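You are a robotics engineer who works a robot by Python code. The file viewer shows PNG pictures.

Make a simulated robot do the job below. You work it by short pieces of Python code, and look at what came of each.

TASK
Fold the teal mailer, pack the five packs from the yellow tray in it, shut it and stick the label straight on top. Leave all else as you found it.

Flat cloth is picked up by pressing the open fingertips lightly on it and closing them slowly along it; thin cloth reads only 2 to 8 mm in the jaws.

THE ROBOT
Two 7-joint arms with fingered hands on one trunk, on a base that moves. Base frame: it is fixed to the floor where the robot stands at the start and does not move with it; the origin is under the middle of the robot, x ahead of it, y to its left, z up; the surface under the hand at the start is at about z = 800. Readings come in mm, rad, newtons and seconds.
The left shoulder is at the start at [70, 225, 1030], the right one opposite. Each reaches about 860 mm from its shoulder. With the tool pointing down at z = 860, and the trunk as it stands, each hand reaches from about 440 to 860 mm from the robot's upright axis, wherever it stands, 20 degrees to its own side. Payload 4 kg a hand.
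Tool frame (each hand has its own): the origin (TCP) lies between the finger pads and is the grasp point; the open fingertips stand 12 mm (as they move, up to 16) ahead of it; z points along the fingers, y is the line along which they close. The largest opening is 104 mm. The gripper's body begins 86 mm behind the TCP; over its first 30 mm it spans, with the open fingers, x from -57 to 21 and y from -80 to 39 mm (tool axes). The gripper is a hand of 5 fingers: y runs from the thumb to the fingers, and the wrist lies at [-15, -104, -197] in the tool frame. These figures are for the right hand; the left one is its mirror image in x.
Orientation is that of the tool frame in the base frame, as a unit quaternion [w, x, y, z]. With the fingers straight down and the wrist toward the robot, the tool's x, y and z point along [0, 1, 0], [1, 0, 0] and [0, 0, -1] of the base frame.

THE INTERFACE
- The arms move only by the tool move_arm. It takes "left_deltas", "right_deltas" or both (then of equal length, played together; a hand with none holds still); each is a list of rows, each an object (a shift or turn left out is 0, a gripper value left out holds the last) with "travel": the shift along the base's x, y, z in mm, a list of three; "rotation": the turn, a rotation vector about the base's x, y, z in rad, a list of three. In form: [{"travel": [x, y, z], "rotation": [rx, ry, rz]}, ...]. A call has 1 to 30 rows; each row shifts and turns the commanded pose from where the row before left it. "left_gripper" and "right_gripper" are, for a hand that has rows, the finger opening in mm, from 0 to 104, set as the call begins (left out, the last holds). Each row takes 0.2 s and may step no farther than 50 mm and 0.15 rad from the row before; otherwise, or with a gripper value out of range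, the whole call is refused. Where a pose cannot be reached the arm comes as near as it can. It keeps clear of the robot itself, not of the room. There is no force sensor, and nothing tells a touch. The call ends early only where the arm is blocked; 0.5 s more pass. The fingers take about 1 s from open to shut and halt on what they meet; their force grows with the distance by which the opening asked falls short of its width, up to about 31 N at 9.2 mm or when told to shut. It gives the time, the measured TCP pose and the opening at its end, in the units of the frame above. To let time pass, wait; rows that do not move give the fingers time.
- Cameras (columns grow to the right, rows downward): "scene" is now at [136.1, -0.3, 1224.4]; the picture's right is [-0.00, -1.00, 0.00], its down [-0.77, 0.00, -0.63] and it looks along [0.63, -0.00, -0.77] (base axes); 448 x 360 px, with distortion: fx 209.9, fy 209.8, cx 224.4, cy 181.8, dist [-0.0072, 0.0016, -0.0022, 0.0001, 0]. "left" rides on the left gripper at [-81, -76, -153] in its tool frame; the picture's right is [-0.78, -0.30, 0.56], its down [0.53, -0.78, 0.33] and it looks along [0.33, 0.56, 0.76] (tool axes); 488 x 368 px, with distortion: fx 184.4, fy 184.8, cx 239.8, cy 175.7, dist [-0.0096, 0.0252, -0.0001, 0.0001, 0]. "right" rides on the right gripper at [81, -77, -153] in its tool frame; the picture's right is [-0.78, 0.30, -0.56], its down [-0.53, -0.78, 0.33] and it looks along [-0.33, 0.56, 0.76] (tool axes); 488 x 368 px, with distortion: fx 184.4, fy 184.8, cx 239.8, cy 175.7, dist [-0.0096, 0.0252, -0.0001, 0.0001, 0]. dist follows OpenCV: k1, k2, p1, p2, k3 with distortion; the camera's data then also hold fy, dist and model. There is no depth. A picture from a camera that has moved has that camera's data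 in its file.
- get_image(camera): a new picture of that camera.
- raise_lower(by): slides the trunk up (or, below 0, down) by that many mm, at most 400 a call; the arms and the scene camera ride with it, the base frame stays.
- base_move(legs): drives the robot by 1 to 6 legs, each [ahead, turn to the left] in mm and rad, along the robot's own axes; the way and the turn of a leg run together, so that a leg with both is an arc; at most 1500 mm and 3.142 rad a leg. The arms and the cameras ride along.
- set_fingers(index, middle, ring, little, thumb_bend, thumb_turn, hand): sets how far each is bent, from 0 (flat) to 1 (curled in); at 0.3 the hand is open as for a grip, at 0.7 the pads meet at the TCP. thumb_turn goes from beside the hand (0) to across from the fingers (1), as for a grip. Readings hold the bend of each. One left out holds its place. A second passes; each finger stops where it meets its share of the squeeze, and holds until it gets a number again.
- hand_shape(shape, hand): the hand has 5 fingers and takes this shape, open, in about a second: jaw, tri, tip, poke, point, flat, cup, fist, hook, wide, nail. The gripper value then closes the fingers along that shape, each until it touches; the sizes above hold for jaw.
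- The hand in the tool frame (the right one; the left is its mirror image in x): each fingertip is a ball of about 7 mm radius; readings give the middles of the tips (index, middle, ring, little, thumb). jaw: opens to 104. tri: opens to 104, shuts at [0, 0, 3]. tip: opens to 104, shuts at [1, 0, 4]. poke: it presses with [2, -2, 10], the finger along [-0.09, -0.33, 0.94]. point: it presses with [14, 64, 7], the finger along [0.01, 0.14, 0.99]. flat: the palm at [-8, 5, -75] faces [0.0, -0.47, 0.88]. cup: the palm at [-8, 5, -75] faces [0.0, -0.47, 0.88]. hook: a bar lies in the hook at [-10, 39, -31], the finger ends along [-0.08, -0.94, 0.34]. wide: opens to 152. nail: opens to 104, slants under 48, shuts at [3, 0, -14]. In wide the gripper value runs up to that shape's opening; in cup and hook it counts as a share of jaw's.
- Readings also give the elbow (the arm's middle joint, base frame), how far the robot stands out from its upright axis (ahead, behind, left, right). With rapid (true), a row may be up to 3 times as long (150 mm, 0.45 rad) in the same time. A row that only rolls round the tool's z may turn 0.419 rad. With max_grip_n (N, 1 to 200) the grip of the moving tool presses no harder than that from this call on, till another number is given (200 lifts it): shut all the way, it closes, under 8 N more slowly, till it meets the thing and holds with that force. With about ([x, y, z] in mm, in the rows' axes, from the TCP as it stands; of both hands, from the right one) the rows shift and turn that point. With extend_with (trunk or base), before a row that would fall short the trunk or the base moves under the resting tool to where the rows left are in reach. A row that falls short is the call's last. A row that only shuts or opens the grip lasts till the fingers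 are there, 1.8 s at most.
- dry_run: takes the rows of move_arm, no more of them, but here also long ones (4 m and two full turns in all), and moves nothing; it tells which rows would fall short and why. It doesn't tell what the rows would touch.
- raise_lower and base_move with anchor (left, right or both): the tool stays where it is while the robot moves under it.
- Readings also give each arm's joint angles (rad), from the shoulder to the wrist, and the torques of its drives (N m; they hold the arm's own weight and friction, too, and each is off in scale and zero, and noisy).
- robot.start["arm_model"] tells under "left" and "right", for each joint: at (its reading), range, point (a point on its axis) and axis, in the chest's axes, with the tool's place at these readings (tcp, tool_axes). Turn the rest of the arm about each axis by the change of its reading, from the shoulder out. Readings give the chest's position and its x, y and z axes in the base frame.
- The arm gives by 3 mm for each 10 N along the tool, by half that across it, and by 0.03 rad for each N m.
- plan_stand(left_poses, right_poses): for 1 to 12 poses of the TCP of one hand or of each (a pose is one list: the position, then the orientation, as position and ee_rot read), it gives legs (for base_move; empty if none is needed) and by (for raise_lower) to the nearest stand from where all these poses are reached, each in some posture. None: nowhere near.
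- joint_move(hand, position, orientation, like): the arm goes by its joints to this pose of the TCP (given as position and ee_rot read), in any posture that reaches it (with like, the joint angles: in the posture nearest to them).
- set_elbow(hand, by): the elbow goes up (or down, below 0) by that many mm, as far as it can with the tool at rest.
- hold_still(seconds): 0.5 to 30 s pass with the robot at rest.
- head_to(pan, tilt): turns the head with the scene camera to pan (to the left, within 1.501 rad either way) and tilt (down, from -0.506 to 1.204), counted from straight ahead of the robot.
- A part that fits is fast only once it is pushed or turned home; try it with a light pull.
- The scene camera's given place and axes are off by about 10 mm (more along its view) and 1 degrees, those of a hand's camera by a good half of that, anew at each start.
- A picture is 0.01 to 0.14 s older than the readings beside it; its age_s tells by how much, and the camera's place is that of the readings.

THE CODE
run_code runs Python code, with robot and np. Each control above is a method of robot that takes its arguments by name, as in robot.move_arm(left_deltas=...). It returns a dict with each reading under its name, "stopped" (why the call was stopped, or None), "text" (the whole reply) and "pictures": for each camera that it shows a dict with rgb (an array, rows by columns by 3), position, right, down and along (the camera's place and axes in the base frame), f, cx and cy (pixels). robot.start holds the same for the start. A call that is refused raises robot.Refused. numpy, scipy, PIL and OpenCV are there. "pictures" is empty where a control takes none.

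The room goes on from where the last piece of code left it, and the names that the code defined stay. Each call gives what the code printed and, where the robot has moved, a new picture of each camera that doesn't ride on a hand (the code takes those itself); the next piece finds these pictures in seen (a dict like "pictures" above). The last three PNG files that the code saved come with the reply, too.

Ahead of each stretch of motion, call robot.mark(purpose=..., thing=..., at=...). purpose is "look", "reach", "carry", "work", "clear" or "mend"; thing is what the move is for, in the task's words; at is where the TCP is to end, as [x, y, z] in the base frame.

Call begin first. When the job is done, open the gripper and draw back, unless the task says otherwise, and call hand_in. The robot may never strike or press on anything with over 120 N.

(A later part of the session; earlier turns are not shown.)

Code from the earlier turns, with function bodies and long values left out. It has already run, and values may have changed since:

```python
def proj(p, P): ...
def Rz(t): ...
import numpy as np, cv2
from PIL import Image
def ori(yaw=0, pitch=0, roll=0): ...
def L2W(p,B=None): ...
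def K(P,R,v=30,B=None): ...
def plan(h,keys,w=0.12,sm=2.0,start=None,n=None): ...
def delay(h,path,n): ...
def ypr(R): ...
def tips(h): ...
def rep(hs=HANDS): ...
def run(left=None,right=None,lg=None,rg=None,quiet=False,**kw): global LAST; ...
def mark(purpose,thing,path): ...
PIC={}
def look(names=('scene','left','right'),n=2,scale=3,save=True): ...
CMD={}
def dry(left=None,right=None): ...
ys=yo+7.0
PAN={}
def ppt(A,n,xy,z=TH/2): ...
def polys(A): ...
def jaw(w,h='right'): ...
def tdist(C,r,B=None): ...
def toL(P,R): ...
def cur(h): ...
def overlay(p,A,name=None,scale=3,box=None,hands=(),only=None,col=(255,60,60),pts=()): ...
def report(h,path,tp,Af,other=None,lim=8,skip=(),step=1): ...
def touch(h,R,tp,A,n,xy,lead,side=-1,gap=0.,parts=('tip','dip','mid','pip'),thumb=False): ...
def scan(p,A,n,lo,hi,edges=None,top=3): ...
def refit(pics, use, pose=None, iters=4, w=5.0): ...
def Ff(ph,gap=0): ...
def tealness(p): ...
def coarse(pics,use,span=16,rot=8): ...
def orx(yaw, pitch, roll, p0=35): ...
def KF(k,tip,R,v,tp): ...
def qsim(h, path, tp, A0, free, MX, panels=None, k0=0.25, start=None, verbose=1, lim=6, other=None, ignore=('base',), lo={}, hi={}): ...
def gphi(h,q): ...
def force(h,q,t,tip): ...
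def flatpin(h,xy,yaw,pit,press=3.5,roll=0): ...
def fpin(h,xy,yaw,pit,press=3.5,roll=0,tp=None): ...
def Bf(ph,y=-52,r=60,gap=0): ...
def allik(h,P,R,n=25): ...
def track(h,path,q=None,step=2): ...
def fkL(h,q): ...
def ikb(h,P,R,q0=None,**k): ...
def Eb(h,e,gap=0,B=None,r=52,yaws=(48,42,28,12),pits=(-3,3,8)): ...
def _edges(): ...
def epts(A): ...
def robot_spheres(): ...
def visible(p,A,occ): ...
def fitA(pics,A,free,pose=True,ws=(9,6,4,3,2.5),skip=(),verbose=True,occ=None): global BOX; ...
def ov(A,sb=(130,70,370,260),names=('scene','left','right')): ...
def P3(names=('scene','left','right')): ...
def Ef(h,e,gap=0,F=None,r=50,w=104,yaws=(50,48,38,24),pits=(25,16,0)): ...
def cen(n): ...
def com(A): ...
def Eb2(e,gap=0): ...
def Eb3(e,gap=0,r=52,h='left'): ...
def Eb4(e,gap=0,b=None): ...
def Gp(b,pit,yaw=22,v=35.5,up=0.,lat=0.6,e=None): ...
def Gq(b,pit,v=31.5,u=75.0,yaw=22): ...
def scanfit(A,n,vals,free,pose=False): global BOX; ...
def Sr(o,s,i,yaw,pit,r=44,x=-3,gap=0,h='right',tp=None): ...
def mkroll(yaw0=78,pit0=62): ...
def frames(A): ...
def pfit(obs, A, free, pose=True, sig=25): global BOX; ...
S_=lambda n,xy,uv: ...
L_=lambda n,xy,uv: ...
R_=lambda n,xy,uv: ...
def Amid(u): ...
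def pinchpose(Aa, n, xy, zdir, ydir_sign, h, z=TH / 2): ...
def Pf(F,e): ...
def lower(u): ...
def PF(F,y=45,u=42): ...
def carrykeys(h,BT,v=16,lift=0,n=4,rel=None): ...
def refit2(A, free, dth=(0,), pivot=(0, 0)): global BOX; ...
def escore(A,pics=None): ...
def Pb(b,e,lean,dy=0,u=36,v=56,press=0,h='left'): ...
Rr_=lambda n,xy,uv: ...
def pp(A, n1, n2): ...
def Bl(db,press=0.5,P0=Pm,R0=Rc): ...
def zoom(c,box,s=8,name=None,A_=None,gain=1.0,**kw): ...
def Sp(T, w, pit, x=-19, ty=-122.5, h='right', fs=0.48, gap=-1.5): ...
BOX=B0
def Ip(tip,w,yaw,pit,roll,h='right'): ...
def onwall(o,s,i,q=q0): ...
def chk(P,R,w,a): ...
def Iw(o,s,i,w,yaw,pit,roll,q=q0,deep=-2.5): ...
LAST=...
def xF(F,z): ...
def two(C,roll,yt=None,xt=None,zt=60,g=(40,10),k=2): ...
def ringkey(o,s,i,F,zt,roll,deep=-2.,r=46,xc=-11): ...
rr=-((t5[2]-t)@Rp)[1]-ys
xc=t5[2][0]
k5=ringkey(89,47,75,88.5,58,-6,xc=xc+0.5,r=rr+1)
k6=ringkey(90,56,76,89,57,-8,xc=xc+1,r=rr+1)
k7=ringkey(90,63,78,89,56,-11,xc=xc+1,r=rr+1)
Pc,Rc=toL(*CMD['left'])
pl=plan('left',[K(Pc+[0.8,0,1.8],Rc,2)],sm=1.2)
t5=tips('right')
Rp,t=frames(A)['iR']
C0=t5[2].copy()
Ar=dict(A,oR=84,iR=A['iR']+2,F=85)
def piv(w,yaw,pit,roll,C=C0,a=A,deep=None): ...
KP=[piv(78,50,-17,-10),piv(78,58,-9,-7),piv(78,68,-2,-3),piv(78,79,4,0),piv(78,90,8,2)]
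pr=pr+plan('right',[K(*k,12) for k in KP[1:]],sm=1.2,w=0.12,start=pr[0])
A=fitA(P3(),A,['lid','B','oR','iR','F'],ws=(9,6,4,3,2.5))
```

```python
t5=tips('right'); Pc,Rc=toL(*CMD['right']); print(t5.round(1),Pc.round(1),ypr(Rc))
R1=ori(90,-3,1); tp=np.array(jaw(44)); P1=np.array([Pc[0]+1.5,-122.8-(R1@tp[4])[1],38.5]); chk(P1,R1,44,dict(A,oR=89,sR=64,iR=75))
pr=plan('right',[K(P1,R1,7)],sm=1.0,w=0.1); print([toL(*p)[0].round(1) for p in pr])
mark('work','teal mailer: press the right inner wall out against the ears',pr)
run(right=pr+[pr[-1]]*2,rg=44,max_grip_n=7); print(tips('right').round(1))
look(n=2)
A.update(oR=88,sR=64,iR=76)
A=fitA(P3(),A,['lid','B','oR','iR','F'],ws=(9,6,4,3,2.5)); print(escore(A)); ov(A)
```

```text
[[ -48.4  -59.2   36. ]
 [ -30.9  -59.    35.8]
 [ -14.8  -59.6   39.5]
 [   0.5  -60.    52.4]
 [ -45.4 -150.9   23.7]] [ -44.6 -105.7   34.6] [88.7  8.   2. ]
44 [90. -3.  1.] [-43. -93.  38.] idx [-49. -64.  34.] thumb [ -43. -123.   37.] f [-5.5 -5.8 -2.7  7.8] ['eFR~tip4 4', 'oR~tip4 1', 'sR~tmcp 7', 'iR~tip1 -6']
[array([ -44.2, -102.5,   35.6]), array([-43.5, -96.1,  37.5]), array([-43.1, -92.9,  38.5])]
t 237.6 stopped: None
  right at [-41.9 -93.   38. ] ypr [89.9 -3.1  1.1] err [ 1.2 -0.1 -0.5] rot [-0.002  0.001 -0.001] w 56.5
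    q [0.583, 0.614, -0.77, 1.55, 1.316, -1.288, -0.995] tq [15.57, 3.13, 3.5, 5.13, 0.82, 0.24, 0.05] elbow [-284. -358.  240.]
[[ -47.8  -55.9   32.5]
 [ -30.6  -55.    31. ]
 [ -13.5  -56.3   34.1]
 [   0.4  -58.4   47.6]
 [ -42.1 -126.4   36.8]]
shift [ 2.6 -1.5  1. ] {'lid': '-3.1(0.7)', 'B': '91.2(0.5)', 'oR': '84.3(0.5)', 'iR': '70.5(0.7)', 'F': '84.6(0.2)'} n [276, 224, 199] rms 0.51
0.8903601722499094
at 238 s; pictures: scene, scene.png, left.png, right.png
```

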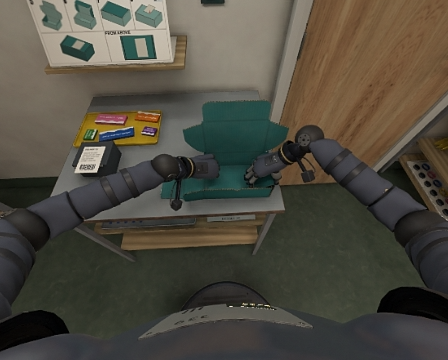

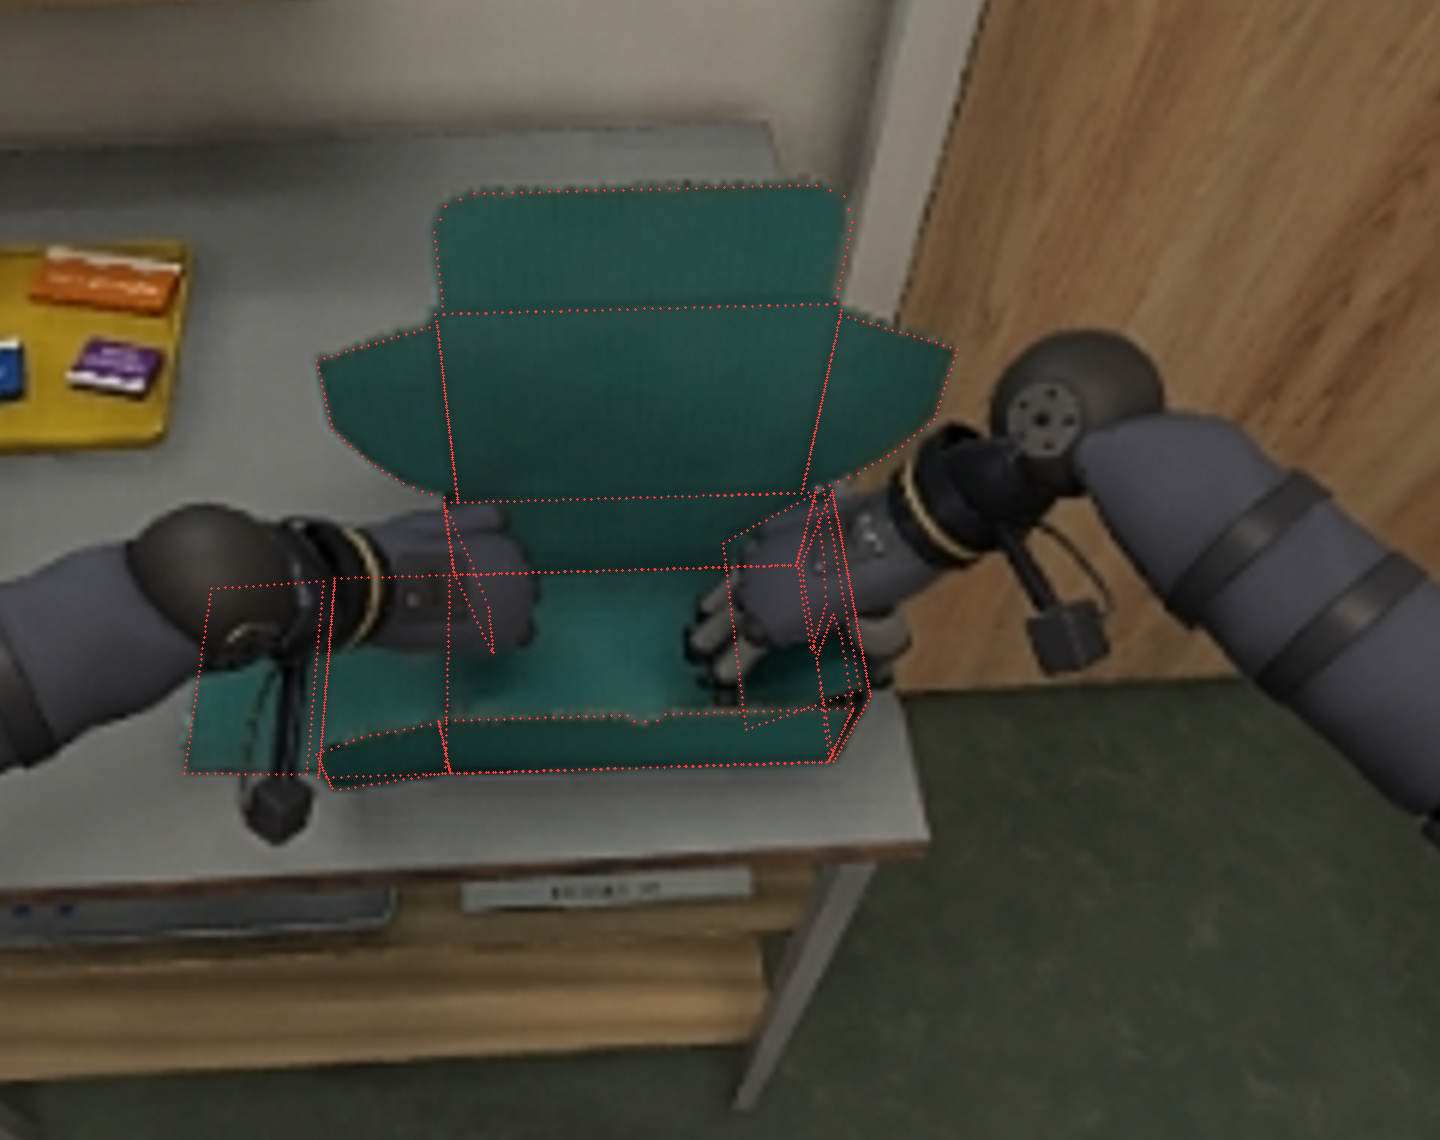

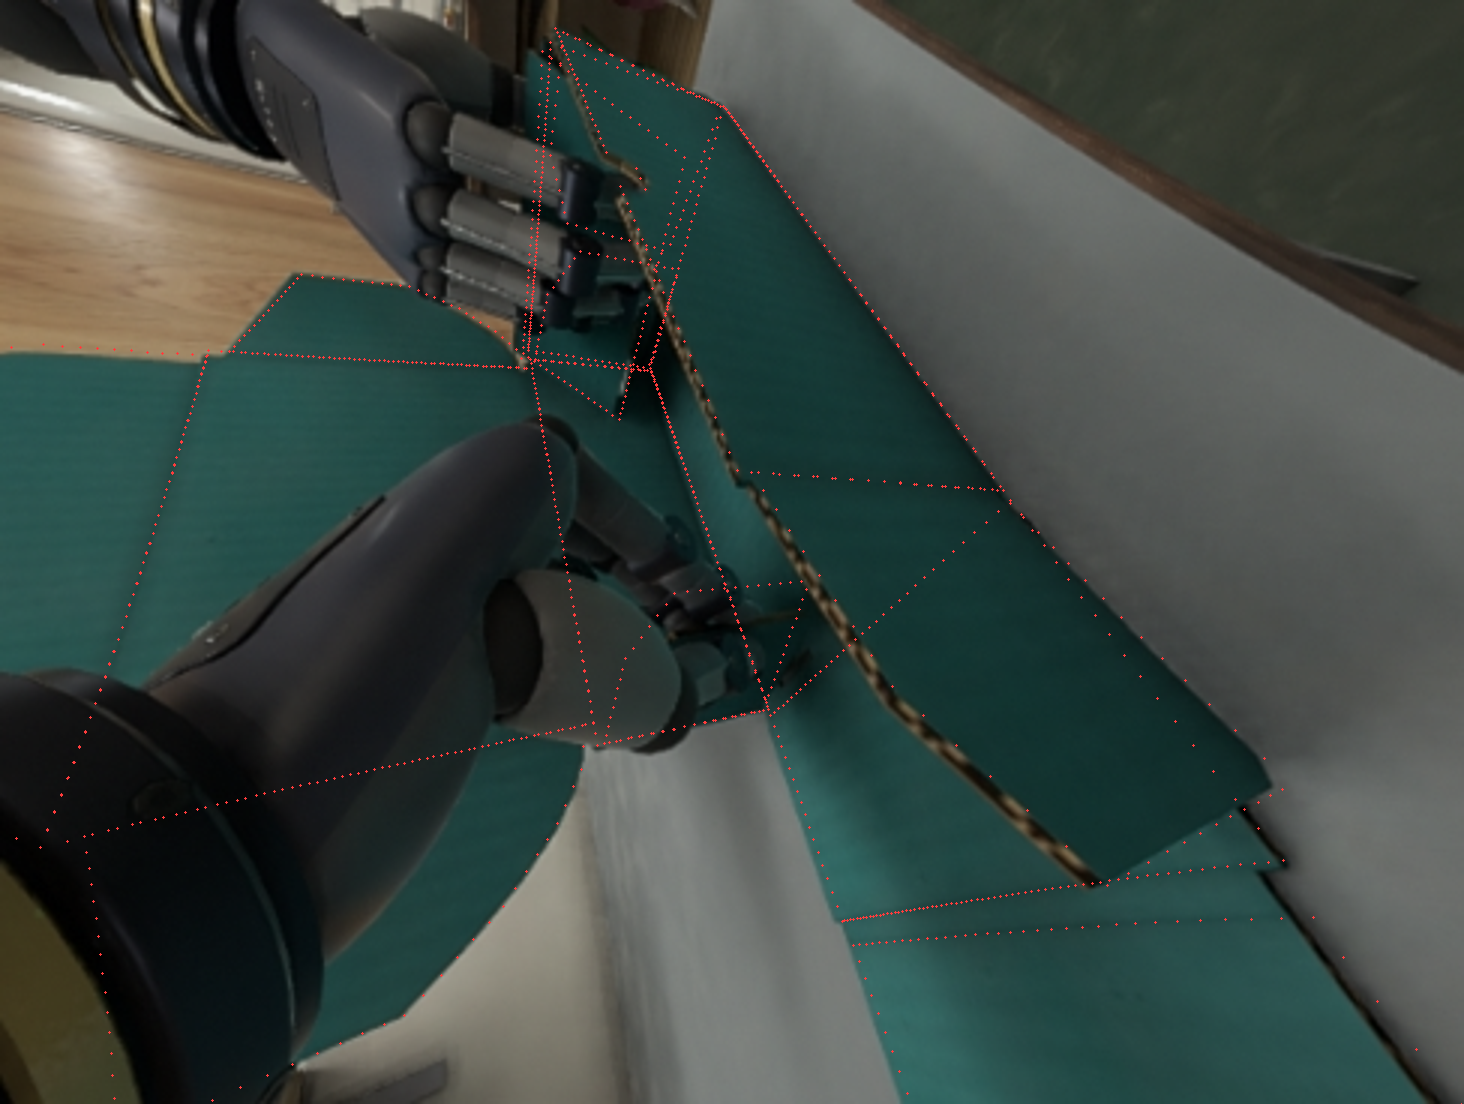

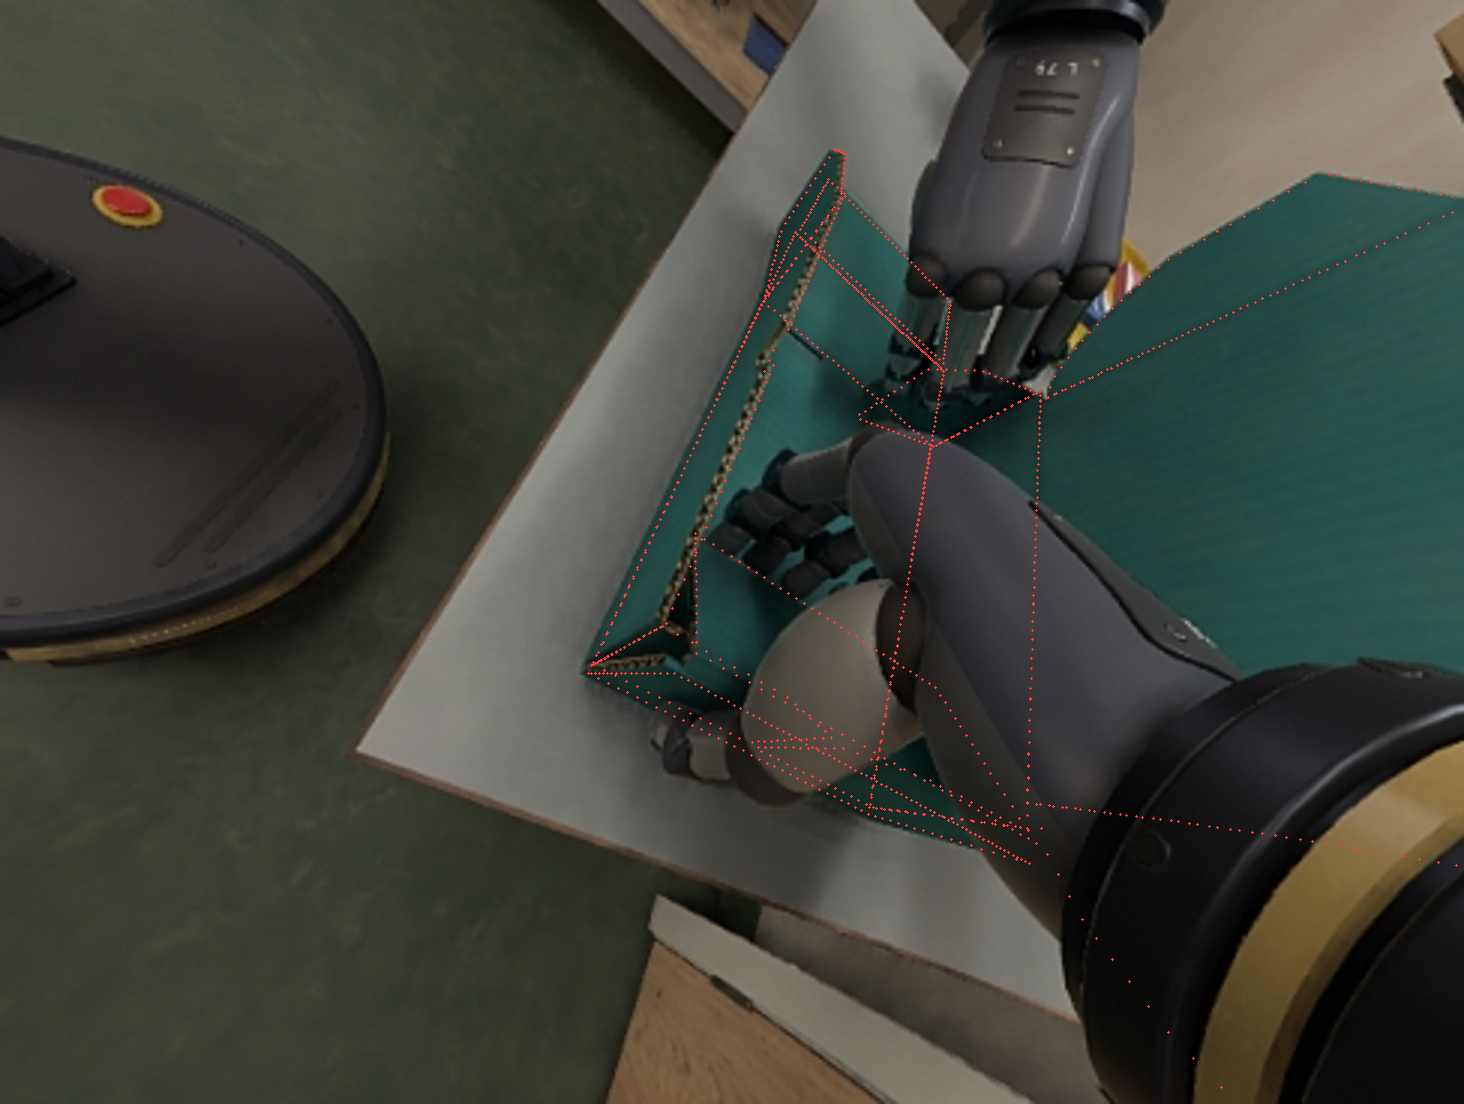

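```python
look(n=3,save=False); B0=BOX.copy()
for s_ in (25,35,45,55,65):
    BOX=B0.copy(); a=fitA(P3(),dict(A,sR=s_,iR=134.5-s_),['iR','oR'],pose=False,ws=(4,3,2.5),verbose=False); Rp,t=frames(a)['iR']
    print(s_,round(a['oR'],1),round(a['iR'],1),[round(escore(a,P3((c,))),3) for c in ('left','right','scene')],((tips('right')-t)@Rp)[:4,1:].round(1).tolist())
a=dict(A,sR=42,iR=93)
im=zoom('left',(160,0,240,150),9,None,gain=2.2).copy()
for aa,c in ((a,(255,0,0)),(A,(255,255,0))):
    q=polys(aa)['iR']; uv=(proj(PIC['left'],q@Rz(BOX[3]).T+BOX[:3])+0.5-[160,0])*9-0.5; cv2.polylines(im,[uv.astype(np.int32)],True,c,1)
Image.fromarray(im).save('left.png'); zoom('right',(185,160,275,250),12,'right',gain=2.2); None
```

```text
25 86.2 111.2 [0.818, 0.921, 0.92] [[-270.8, -4.5], [-272.2, -3.9], [-269.0, -5.0], [-258.1, -13.4]]
35 85.8 100.6 [0.819, 0.951, 0.919] [[-270.1, -3.2], [-271.5, -2.5], [-268.3, -3.8], [-257.6, -12.3]]
45 85.2 90.3 [0.825, 0.955, 0.917] [[-269.6, -2.5], [-271.0, -1.8], [-267.8, -3.1], [-257.3, -11.8]]
55 84.6 80.2 [0.821, 0.947, 0.916] [[-269.0, -2.2], [-270.5, -1.5], [-267.2, -2.8], [-256.8, -11.6]]
65 84.6 70.0 [0.813, 0.951, 0.916] [[-267.9, -2.2], [-269.3, -1.5], [-266.1, -2.8], [-255.7, -11.7]]
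at 238 s; pictures: left.png, right.png
```

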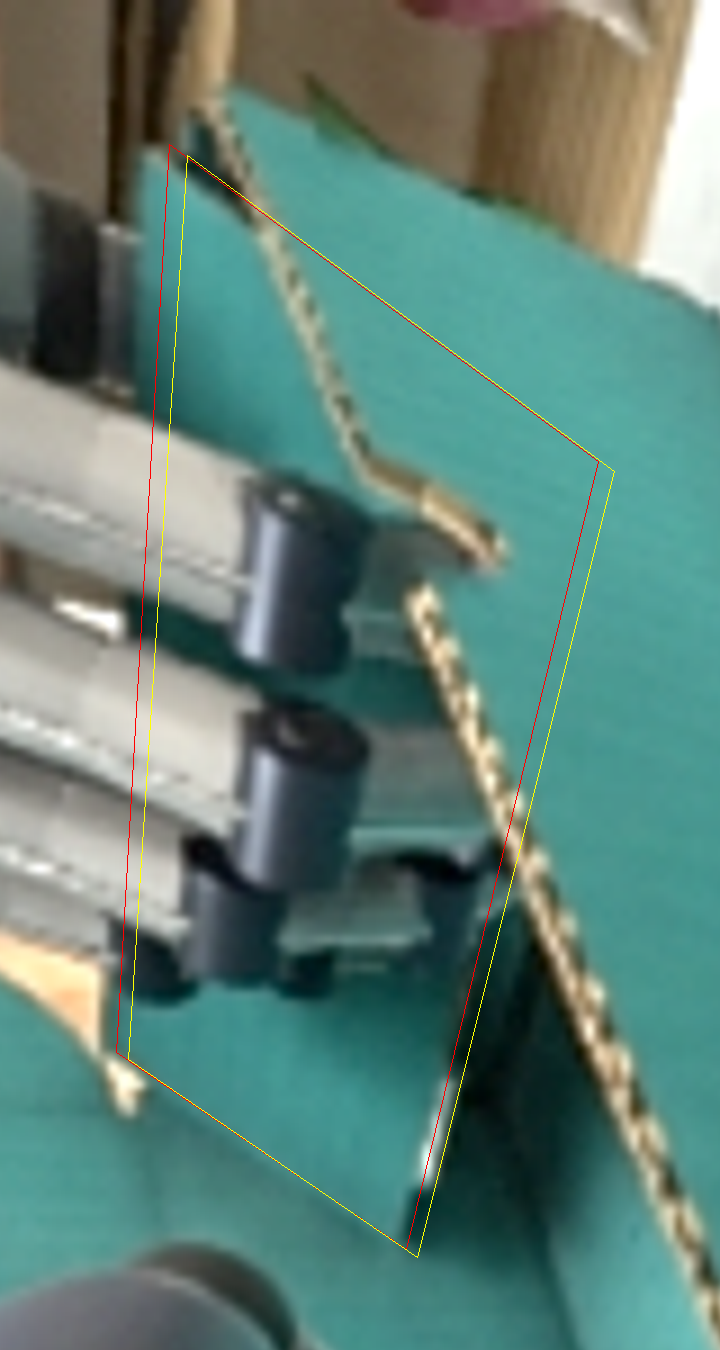

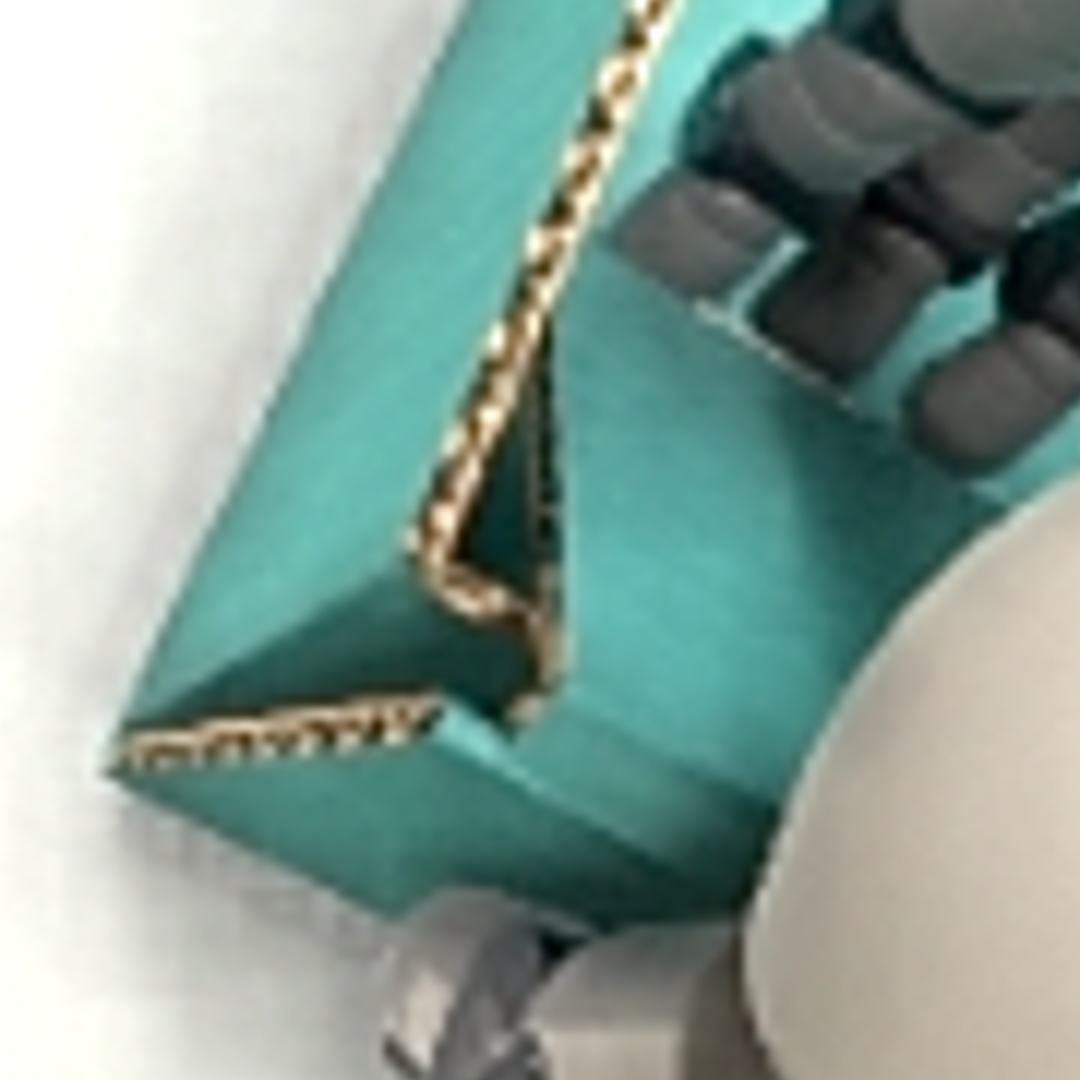

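```python
A.update(sR=42,iR=93,oR=85.3)
Pc,Rc=toL(*CMD['right']); print(Pc.round(1),ypr(Rc))
kd=[(Pc+[0,-3.5,-9],ori(89.5,-5,1),5),(Pc+[0,-9,-16],ori(90,-5,0),5),((Pc[0],-109,19.5),ori(90,-2,0),4.5)]
for (P,R,v),w,T in zip(kd,(46,33,8),(141,153,178)): chk(np.array(P),R,w,dict(A,oR=90,sR=T-92,iR=92))
pr=plan('right',[K(*k) for k in kd],sm=1.2,w=0.1)
if dry(right=pr):
    mark('work','teal mailer: press the right inner wall out against the ears',pr)
    run(right=pr+[pr[-1]]*2,rg=0,max_grip_n=8); rep(('left',)); print(tips('right').round(1)); print(LAST['text'][:100])
    look(n=2)
    A.update(oR=90,sR=85,iR=90)
    A=fitA(P3(),A,['lid','B','oR','iR','F'],ws=(9,6,4,3,2.5)); print(escore(A)); ov(A)
```

```text
[-47.2 -90.6  38.5] [89. -3.  1.]
46 [89.5 -5.   1. ] [-47. -94.  30.] idx [-53. -65.  23.] thumb [ -47. -125.   30.] f [-6.3 -5.8 -7.5  2.8] ['F~pip0 8', 'eFR~tip4 6', 'oR~tip4 4', 'sR~thenar 5', 'iR~tip2 -7']
33 [90. -5.  0.] [ -47. -100.   22.] idx [-53. -77.  17.] thumb [ -47. -124.   22.] f [-7.  -7.  -6.5  1.5] ['base~tip1 7', 'F~ph0 5', 'eFR~thenar 5', 'oR~thenar 2', 'sR~thenar 2', 'iR~tip0 -7']
8 [90. -2.  0.] [ -47. -109.   20.] idx [-53. -98.  15.] thumb [ -47. -121.   17.] f [-2.8 -2.8 -1.5  1. ] ['base~tip1 6', 'F~ph0 5', 'eFR~tip4 2', 'oR~tip4 -0', 'sR~thenar 6', 'iR~tip0 -3']
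dry 7 rows: every row is in reach
t 239.9 stopped: None
  right at [ -46.  -108.9   20.2] ypr [89.8 -2.2  0.2] err [1.2 0.1 0.7] rot [-0.004  0.004 -0.004] w 33.9
    q [0.548, 0.637, -0.752, 1.504, 1.351, -1.253, -1.101] tq [14.67, 4.55, 3.14, 4.27, 0.6, -0.04, -0.13] elbow [-301. -359.  239.]
t 239.9 stopped: None
  left at [12.9 95.  38.1] ypr [-88.9  -1.   34.5] err [-2.5 -1.1  0. ] rot [ 0.001 -0.005 -0.005] w 0.2
    q [0.77, 0.571, -1.272, 1.639, 0.782, -0.611, -0.698] tq [17.52, 4.04, 8.07, 3.84, -0.45, 0.69, -0.03] elbow [-273.  442.  262.]
[[ -51.5  -85.7   15.6]
 [ -34.5  -80.7   16.3]
 [ -17.9  -80.3   19.1]
 [  -3.1  -85.9   30.8]
 [ -45.9 -128.7   18.8]]
time: 239.9
left_position: [498.3, -51.2, 838.6]
left_ee_rot: [0.017, 0.952, -0.078, 0.296]
left_gri
shift [ 3.4 -4.8  1.6] {'lid': '-0.9(0.6)', 'B': '89.2(0.4)', 'oR': '88.4(0.6)', 'iR': '100.0(0.9)', 'F': '84.1(0.2)'} n [288, 224, 193] rms 0.53
0.842340174456037
at 240 s; pictures: scene, scene.png, left.png, right.png
```

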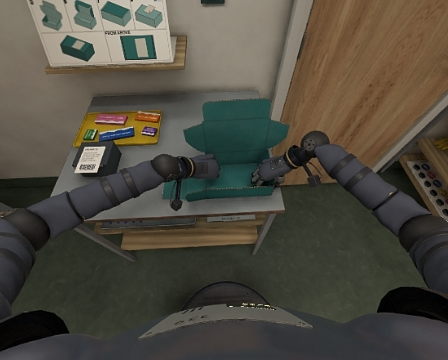

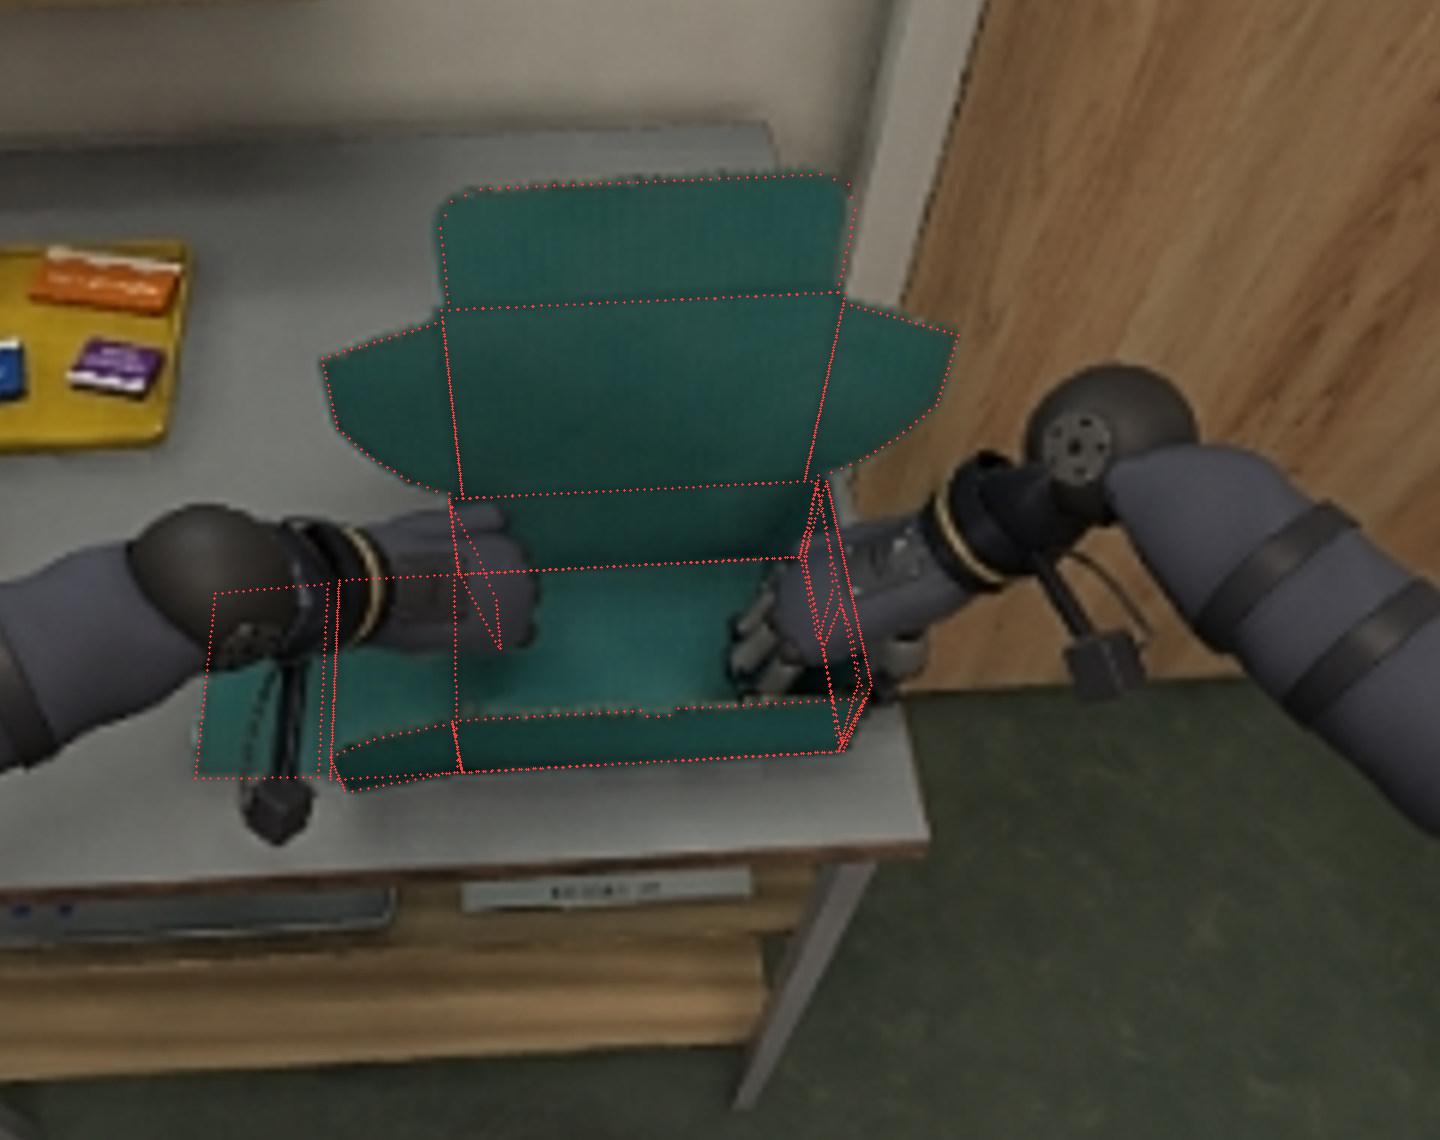

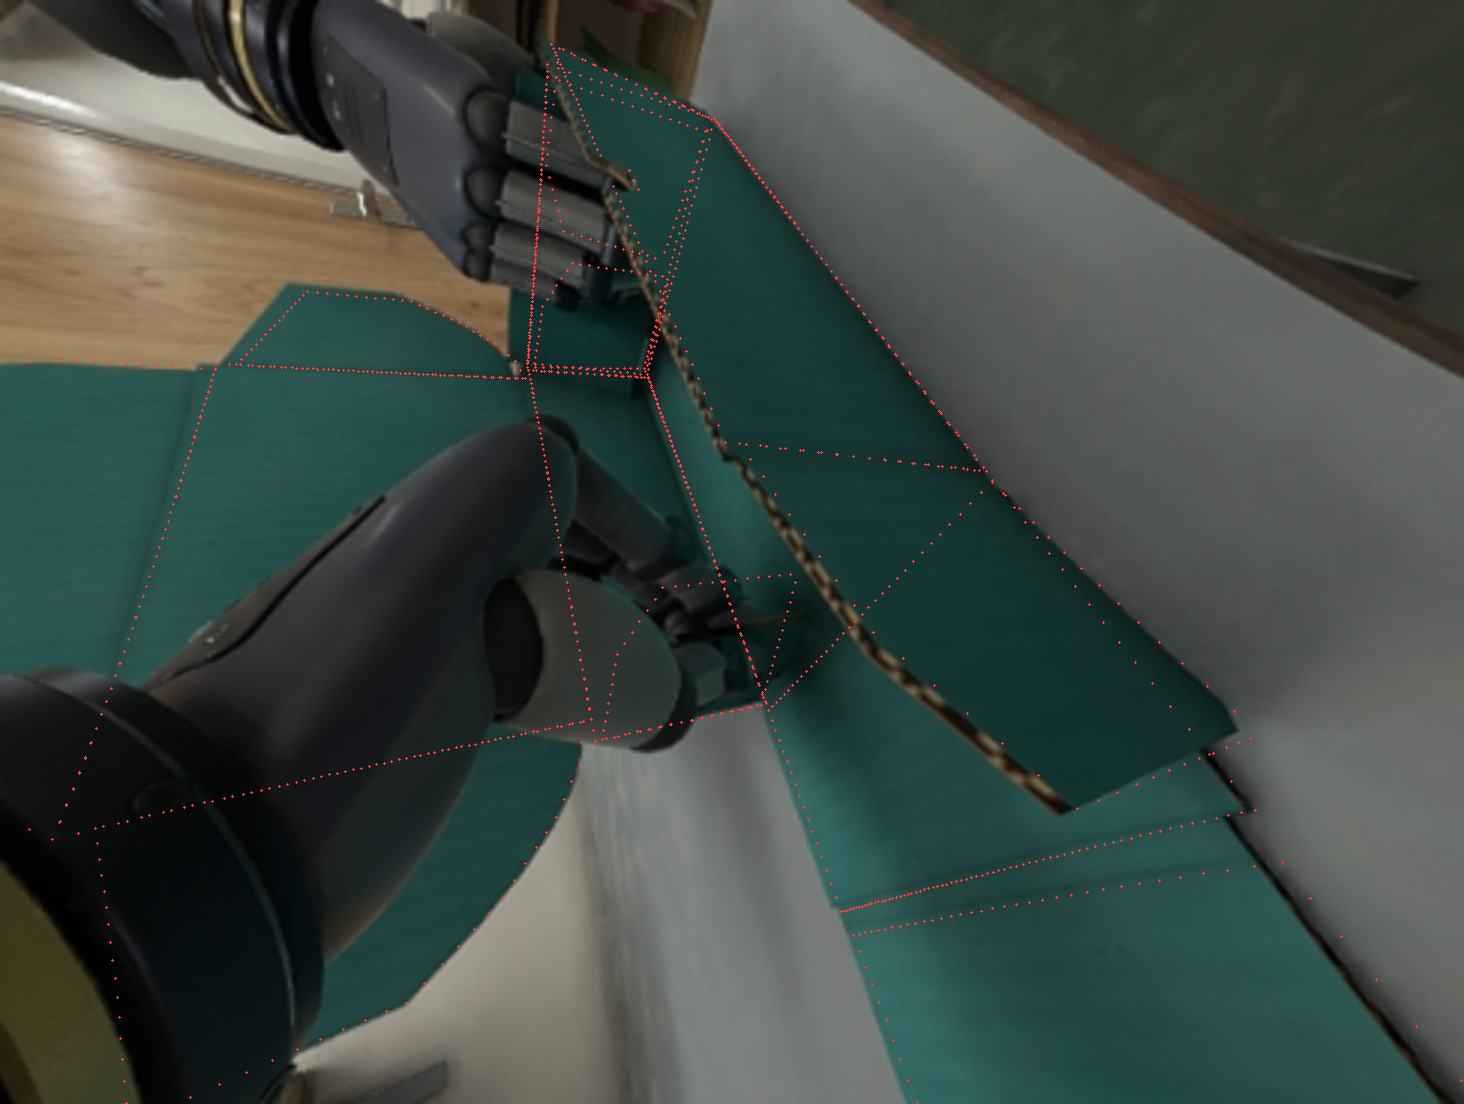

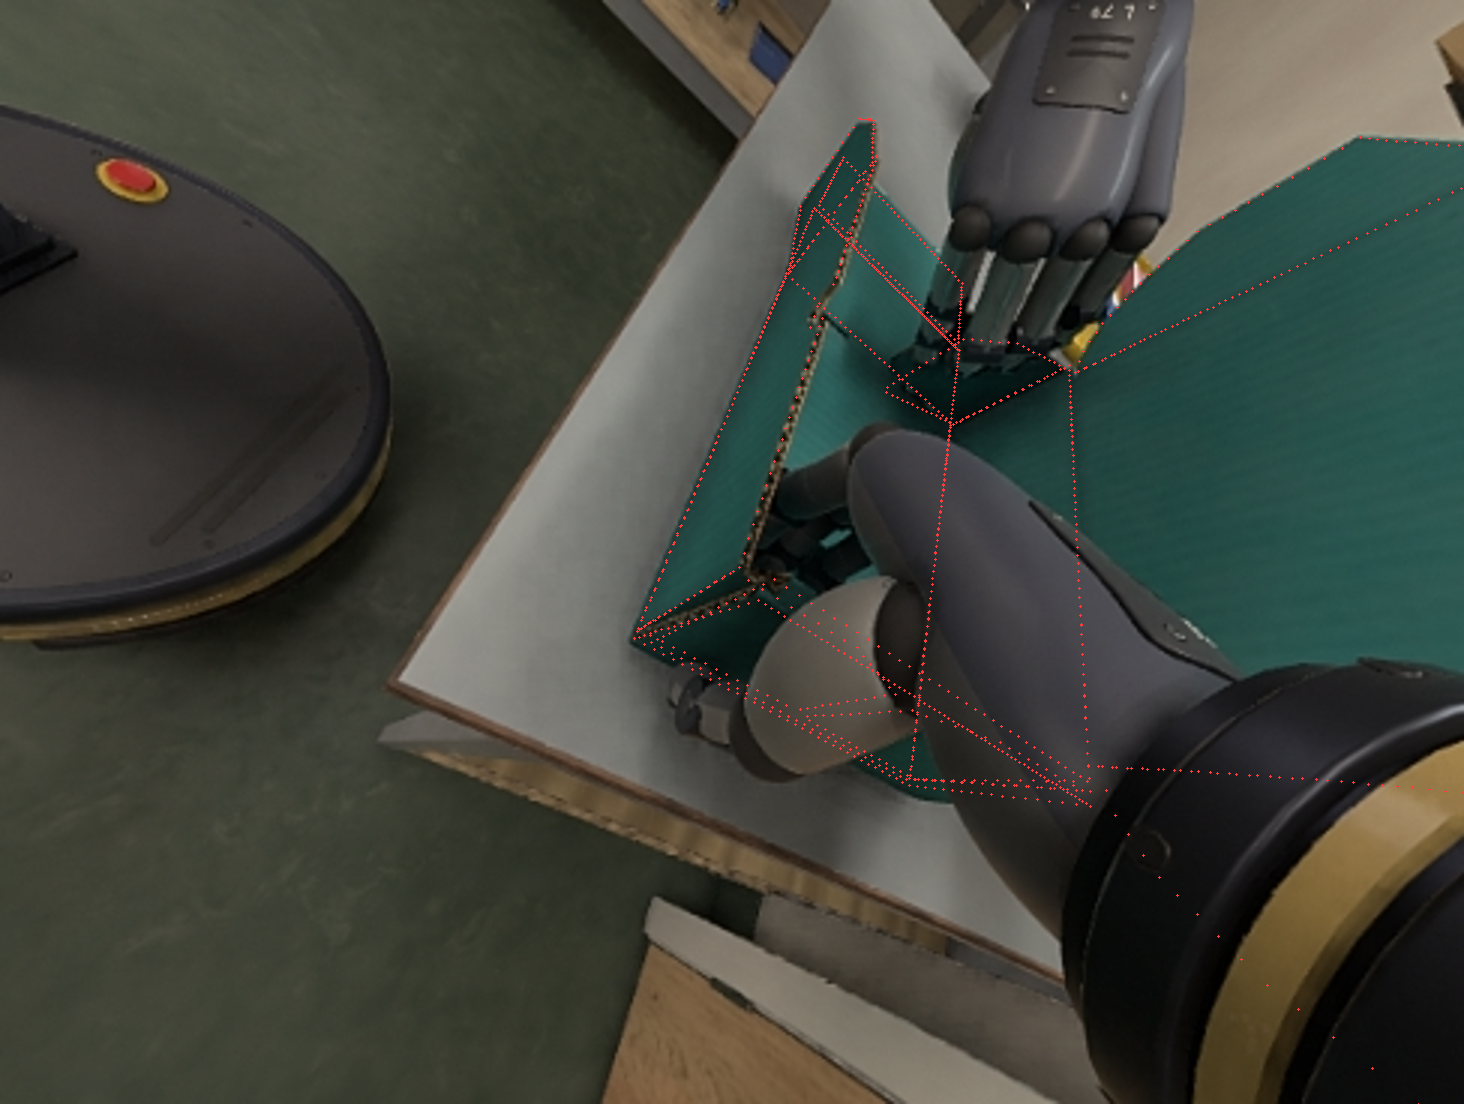

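```python
look(n=3,save=False); B0=BOX.copy()
for s_,i_ in ((35,115),(50,102),(62,92),(75,80)):
    BOX=B0.copy(); a=fitA(P3(),dict(A,sR=s_,iR=i_,oR=88,rx=-1,dz=2),['iR','oR','rx','dz','B','lid','F'],ws=(5,4,3,2.5)); Rp,t=frames(a)['iR']
    print(s_,[round(escore(a,P3((c,))),3) for c in ('left','right','scene')],((tips('right')-t)@Rp)[:4,1:].round(1).tolist())
    if s_==50: A=a; Bk=BOX.copy()
BOX=Bk
zoom('left',(150,0,250,150),9,'left',A,gain=2.2); zoom('right',(200,150,320,275),10,'right',A,gain=2.2); print(tips('right').round(1), LAST['right_fingertips']); None
```

```text
shift [-0.9 -2.  -0.4] {'iR': '133.3(1.7)', 'oR': '88.3(0.4)', 'rx': '-1.2(0.1)', 'dz': '2.5(0.2)', 'B': '89.2(0.3)', 'lid': '-0.3(0.5)', 'F': '84.5(0.2)'} n [296, 233, 184] rms 0.46
35 [0.783, 0.858, 0.909] [[-267.5, -14.9], [-267.9, -19.6], [-265.1, -20.2], [-252.4, -17.0]]
shift [-0.9 -2.  -0.5] {'iR': '121.3(1.1)', 'oR': '87.7(0.5)', 'rx': '-1.3(0.1)', 'dz': '2.6(0.2)', 'B': '89.2(0.3)', 'lid': '-0.3(0.5)', 'F': '84.3(0.2)'} n [296, 233, 186] rms 0.46
50 [0.779, 0.861, 0.913] [[-265.6, -17.6], [-265.8, -22.4], [-263.0, -22.9], [-250.5, -19.1]]
shift [-1.  -2.1 -0.4] {'iR': '110.4(1.1)', 'oR': '87.3(0.5)', 'rx': '-1.3(0.1)', 'dz': '2.6(0.2)', 'B': '89.2(0.4)', 'lid': '-0.2(0.6)', 'F': '84.7(0.2)'} n [295, 225, 186] rms 0.47
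62 [0.773, 0.848, 0.905] [[-264.2, -18.4], [-264.3, -23.2], [-261.5, -23.6], [-249.0, -19.7]]
shift [-0.9 -2.1 -0.4] {'iR': '97.7(1.0)', 'oR': '88.0(0.5)', 'rx': '-1.3(0.1)', 'dz': '2.5(0.2)', 'B': '89.2(0.4)', 'lid': '-0.3(0.6)', 'F': '84.6(0.2)'} n [296, 218, 187] rms 0.47
75 [0.786, 0.85, 0.904] [[-262.1, -18.4], [-262.1, -23.2], [-259.3, -23.6], [-246.9, -19.4]]
[[ -55.5  -77.8   15.6]
 [ -38.5  -73.1   16.3]
 [ -21.9  -73.1   19.1]
 [  -7.2  -78.9   30.8]
 [ -50.8 -120.8   18.8]] [[5.5, 23.3, 3.7], [-11.4, 28.4, 2.8], [-28.0, 28.7, -0.1], [-42.8, 22.8, -11.7], [-0.2, -19.7, 2.2]]
at 240 s; pictures: left.png, right.png
```

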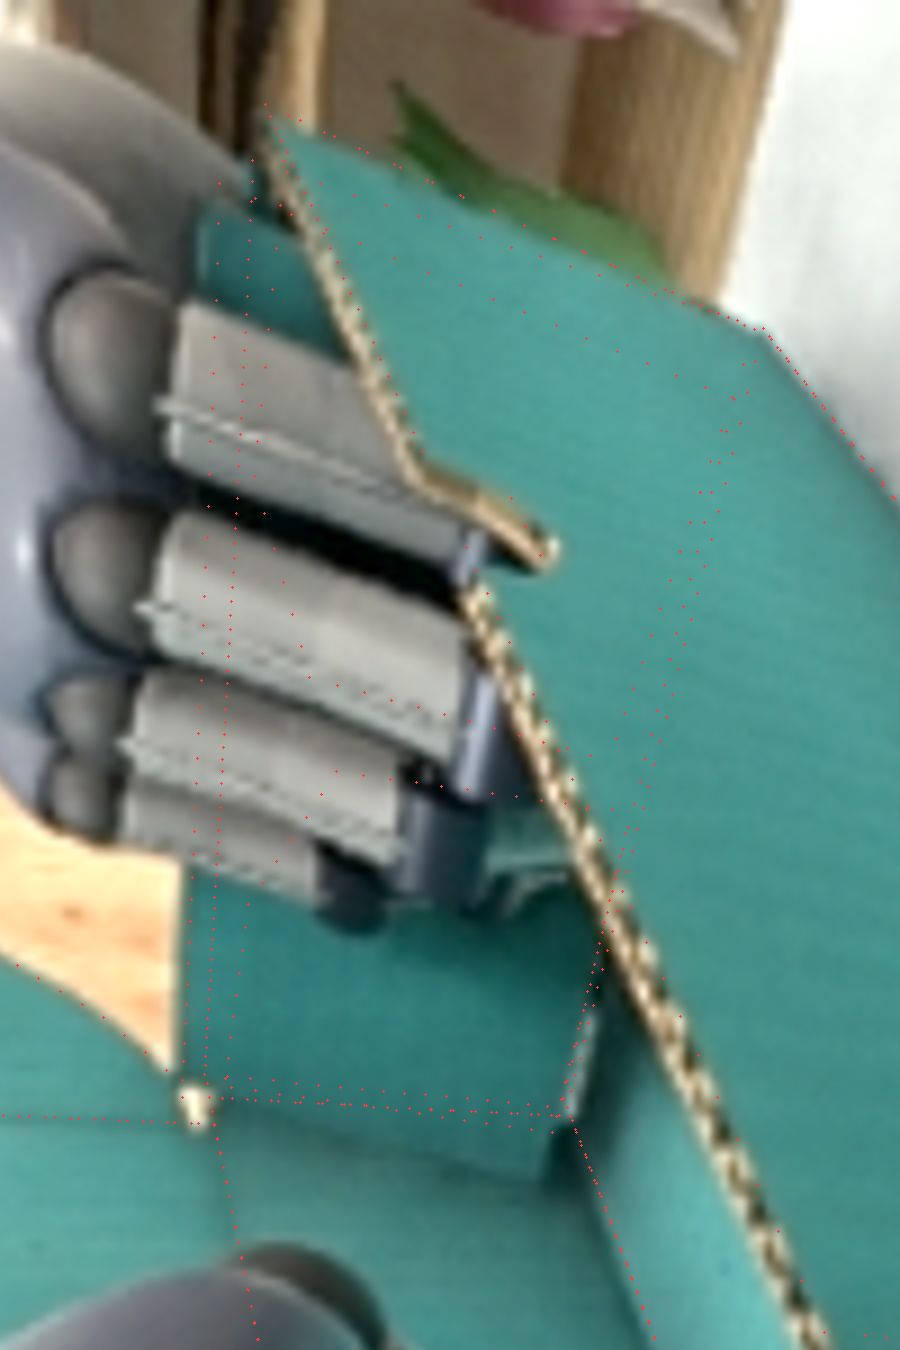

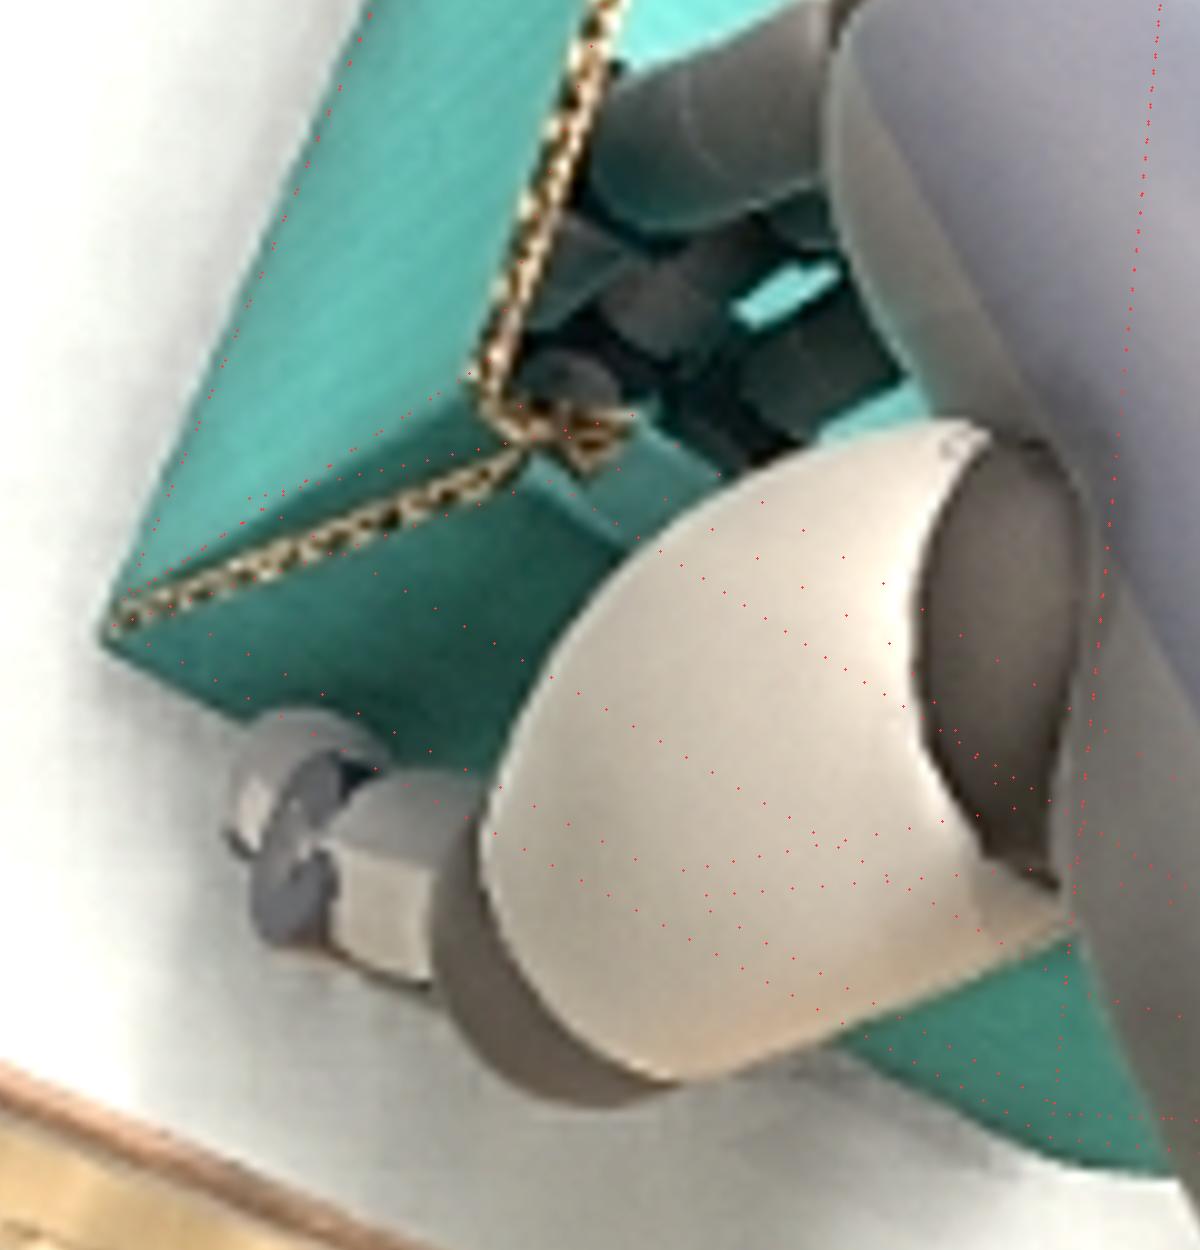

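```python
print(PAN['iR'][3])
def pt_res(a):
    out=[]
    for xy,uv in (((66,-(ys+71)),(540,1178)),((-69.3,-ys),(200,205))):
        X=ppt(a,'iR',xy); out+=list((proj(PIC['left'],L2W(X)).ravel()+0.5-[150,0])*9-0.5-uv)
    return np.array(out)
for s_ in (20,35,50,65,80):
    best=min(((np.linalg.norm(pt_res(dict(A,sR=s_,iR=i_))[:2]),i_) for i_ in np.arange(60,140,0.5))); a=dict(A,sR=s_,iR=best[1]); Rp,t=frames(a)['iR']
    print(s_,best[1],pt_res(a).round(),((tips('right')-t)@Rp)[:4,1:].round(1).tolist())
rep()
```

```text
[[ -69.3 -192.9]
 [  69.3 -192.9]
 [  66.  -263.9]
 [ -66.  -263.9]]
20 137.0 [ -8.  -3.  -0. -36.] [[-271.1, -1.0], [-272.5, -5.5], [-269.9, -6.7], [-256.8, -6.2]]
35 122.5 [ -1.   1.   8. -29.] [[-269.7, -0.5], [-271.0, -5.1], [-268.4, -6.2], [-255.3, -5.6]]
50 108.5 [  7.   2.  19. -22.] [[-268.0, -1.0], [-269.2, -5.6], [-266.6, -6.7], [-253.6, -5.9]]
65 94.0 [ 16.   4.  33. -15.] [[-266.2, -1.3], [-267.4, -5.9], [-264.8, -7.0], [-251.7, -6.0]]
80 79.0 [25.  6. 47. -9.] [[-264.4, -1.4], [-265.6, -6.0], [-262.9, -7.1], [-249.9, -6.1]]
t 239.9 stopped: None
  left at [ 12.4 101.7  38.1] ypr [-90.   -1.   34.5] err [-2.5 -1.   0. ] rot [ 0.001 -0.005 -0.005] w 0.2
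    q [0.77, 0.571, -1.272, 1.639, 0.782, -0.611, -0.698] tq [17.52, 4.04, 8.07, 3.84, -0.45, 0.69, -0.03] elbow [-267.  454.  262.]
  right at [ -50.5 -101.1   20.2] ypr [88.6 -2.2  0.2] err [1.2 0.1 0.7] rot [-0.004  0.004 -0.004] w 33.9
    q [0.548, 0.637, -0.752, 1.504, 1.351, -1.253, -1.101] tq [14.67, 4.55, 3.14, 4.27, 0.6, -0.04, -0.13] elbow [-310. -346.  239.]
at 240 s; pictures: none, as the robot has not moved
```

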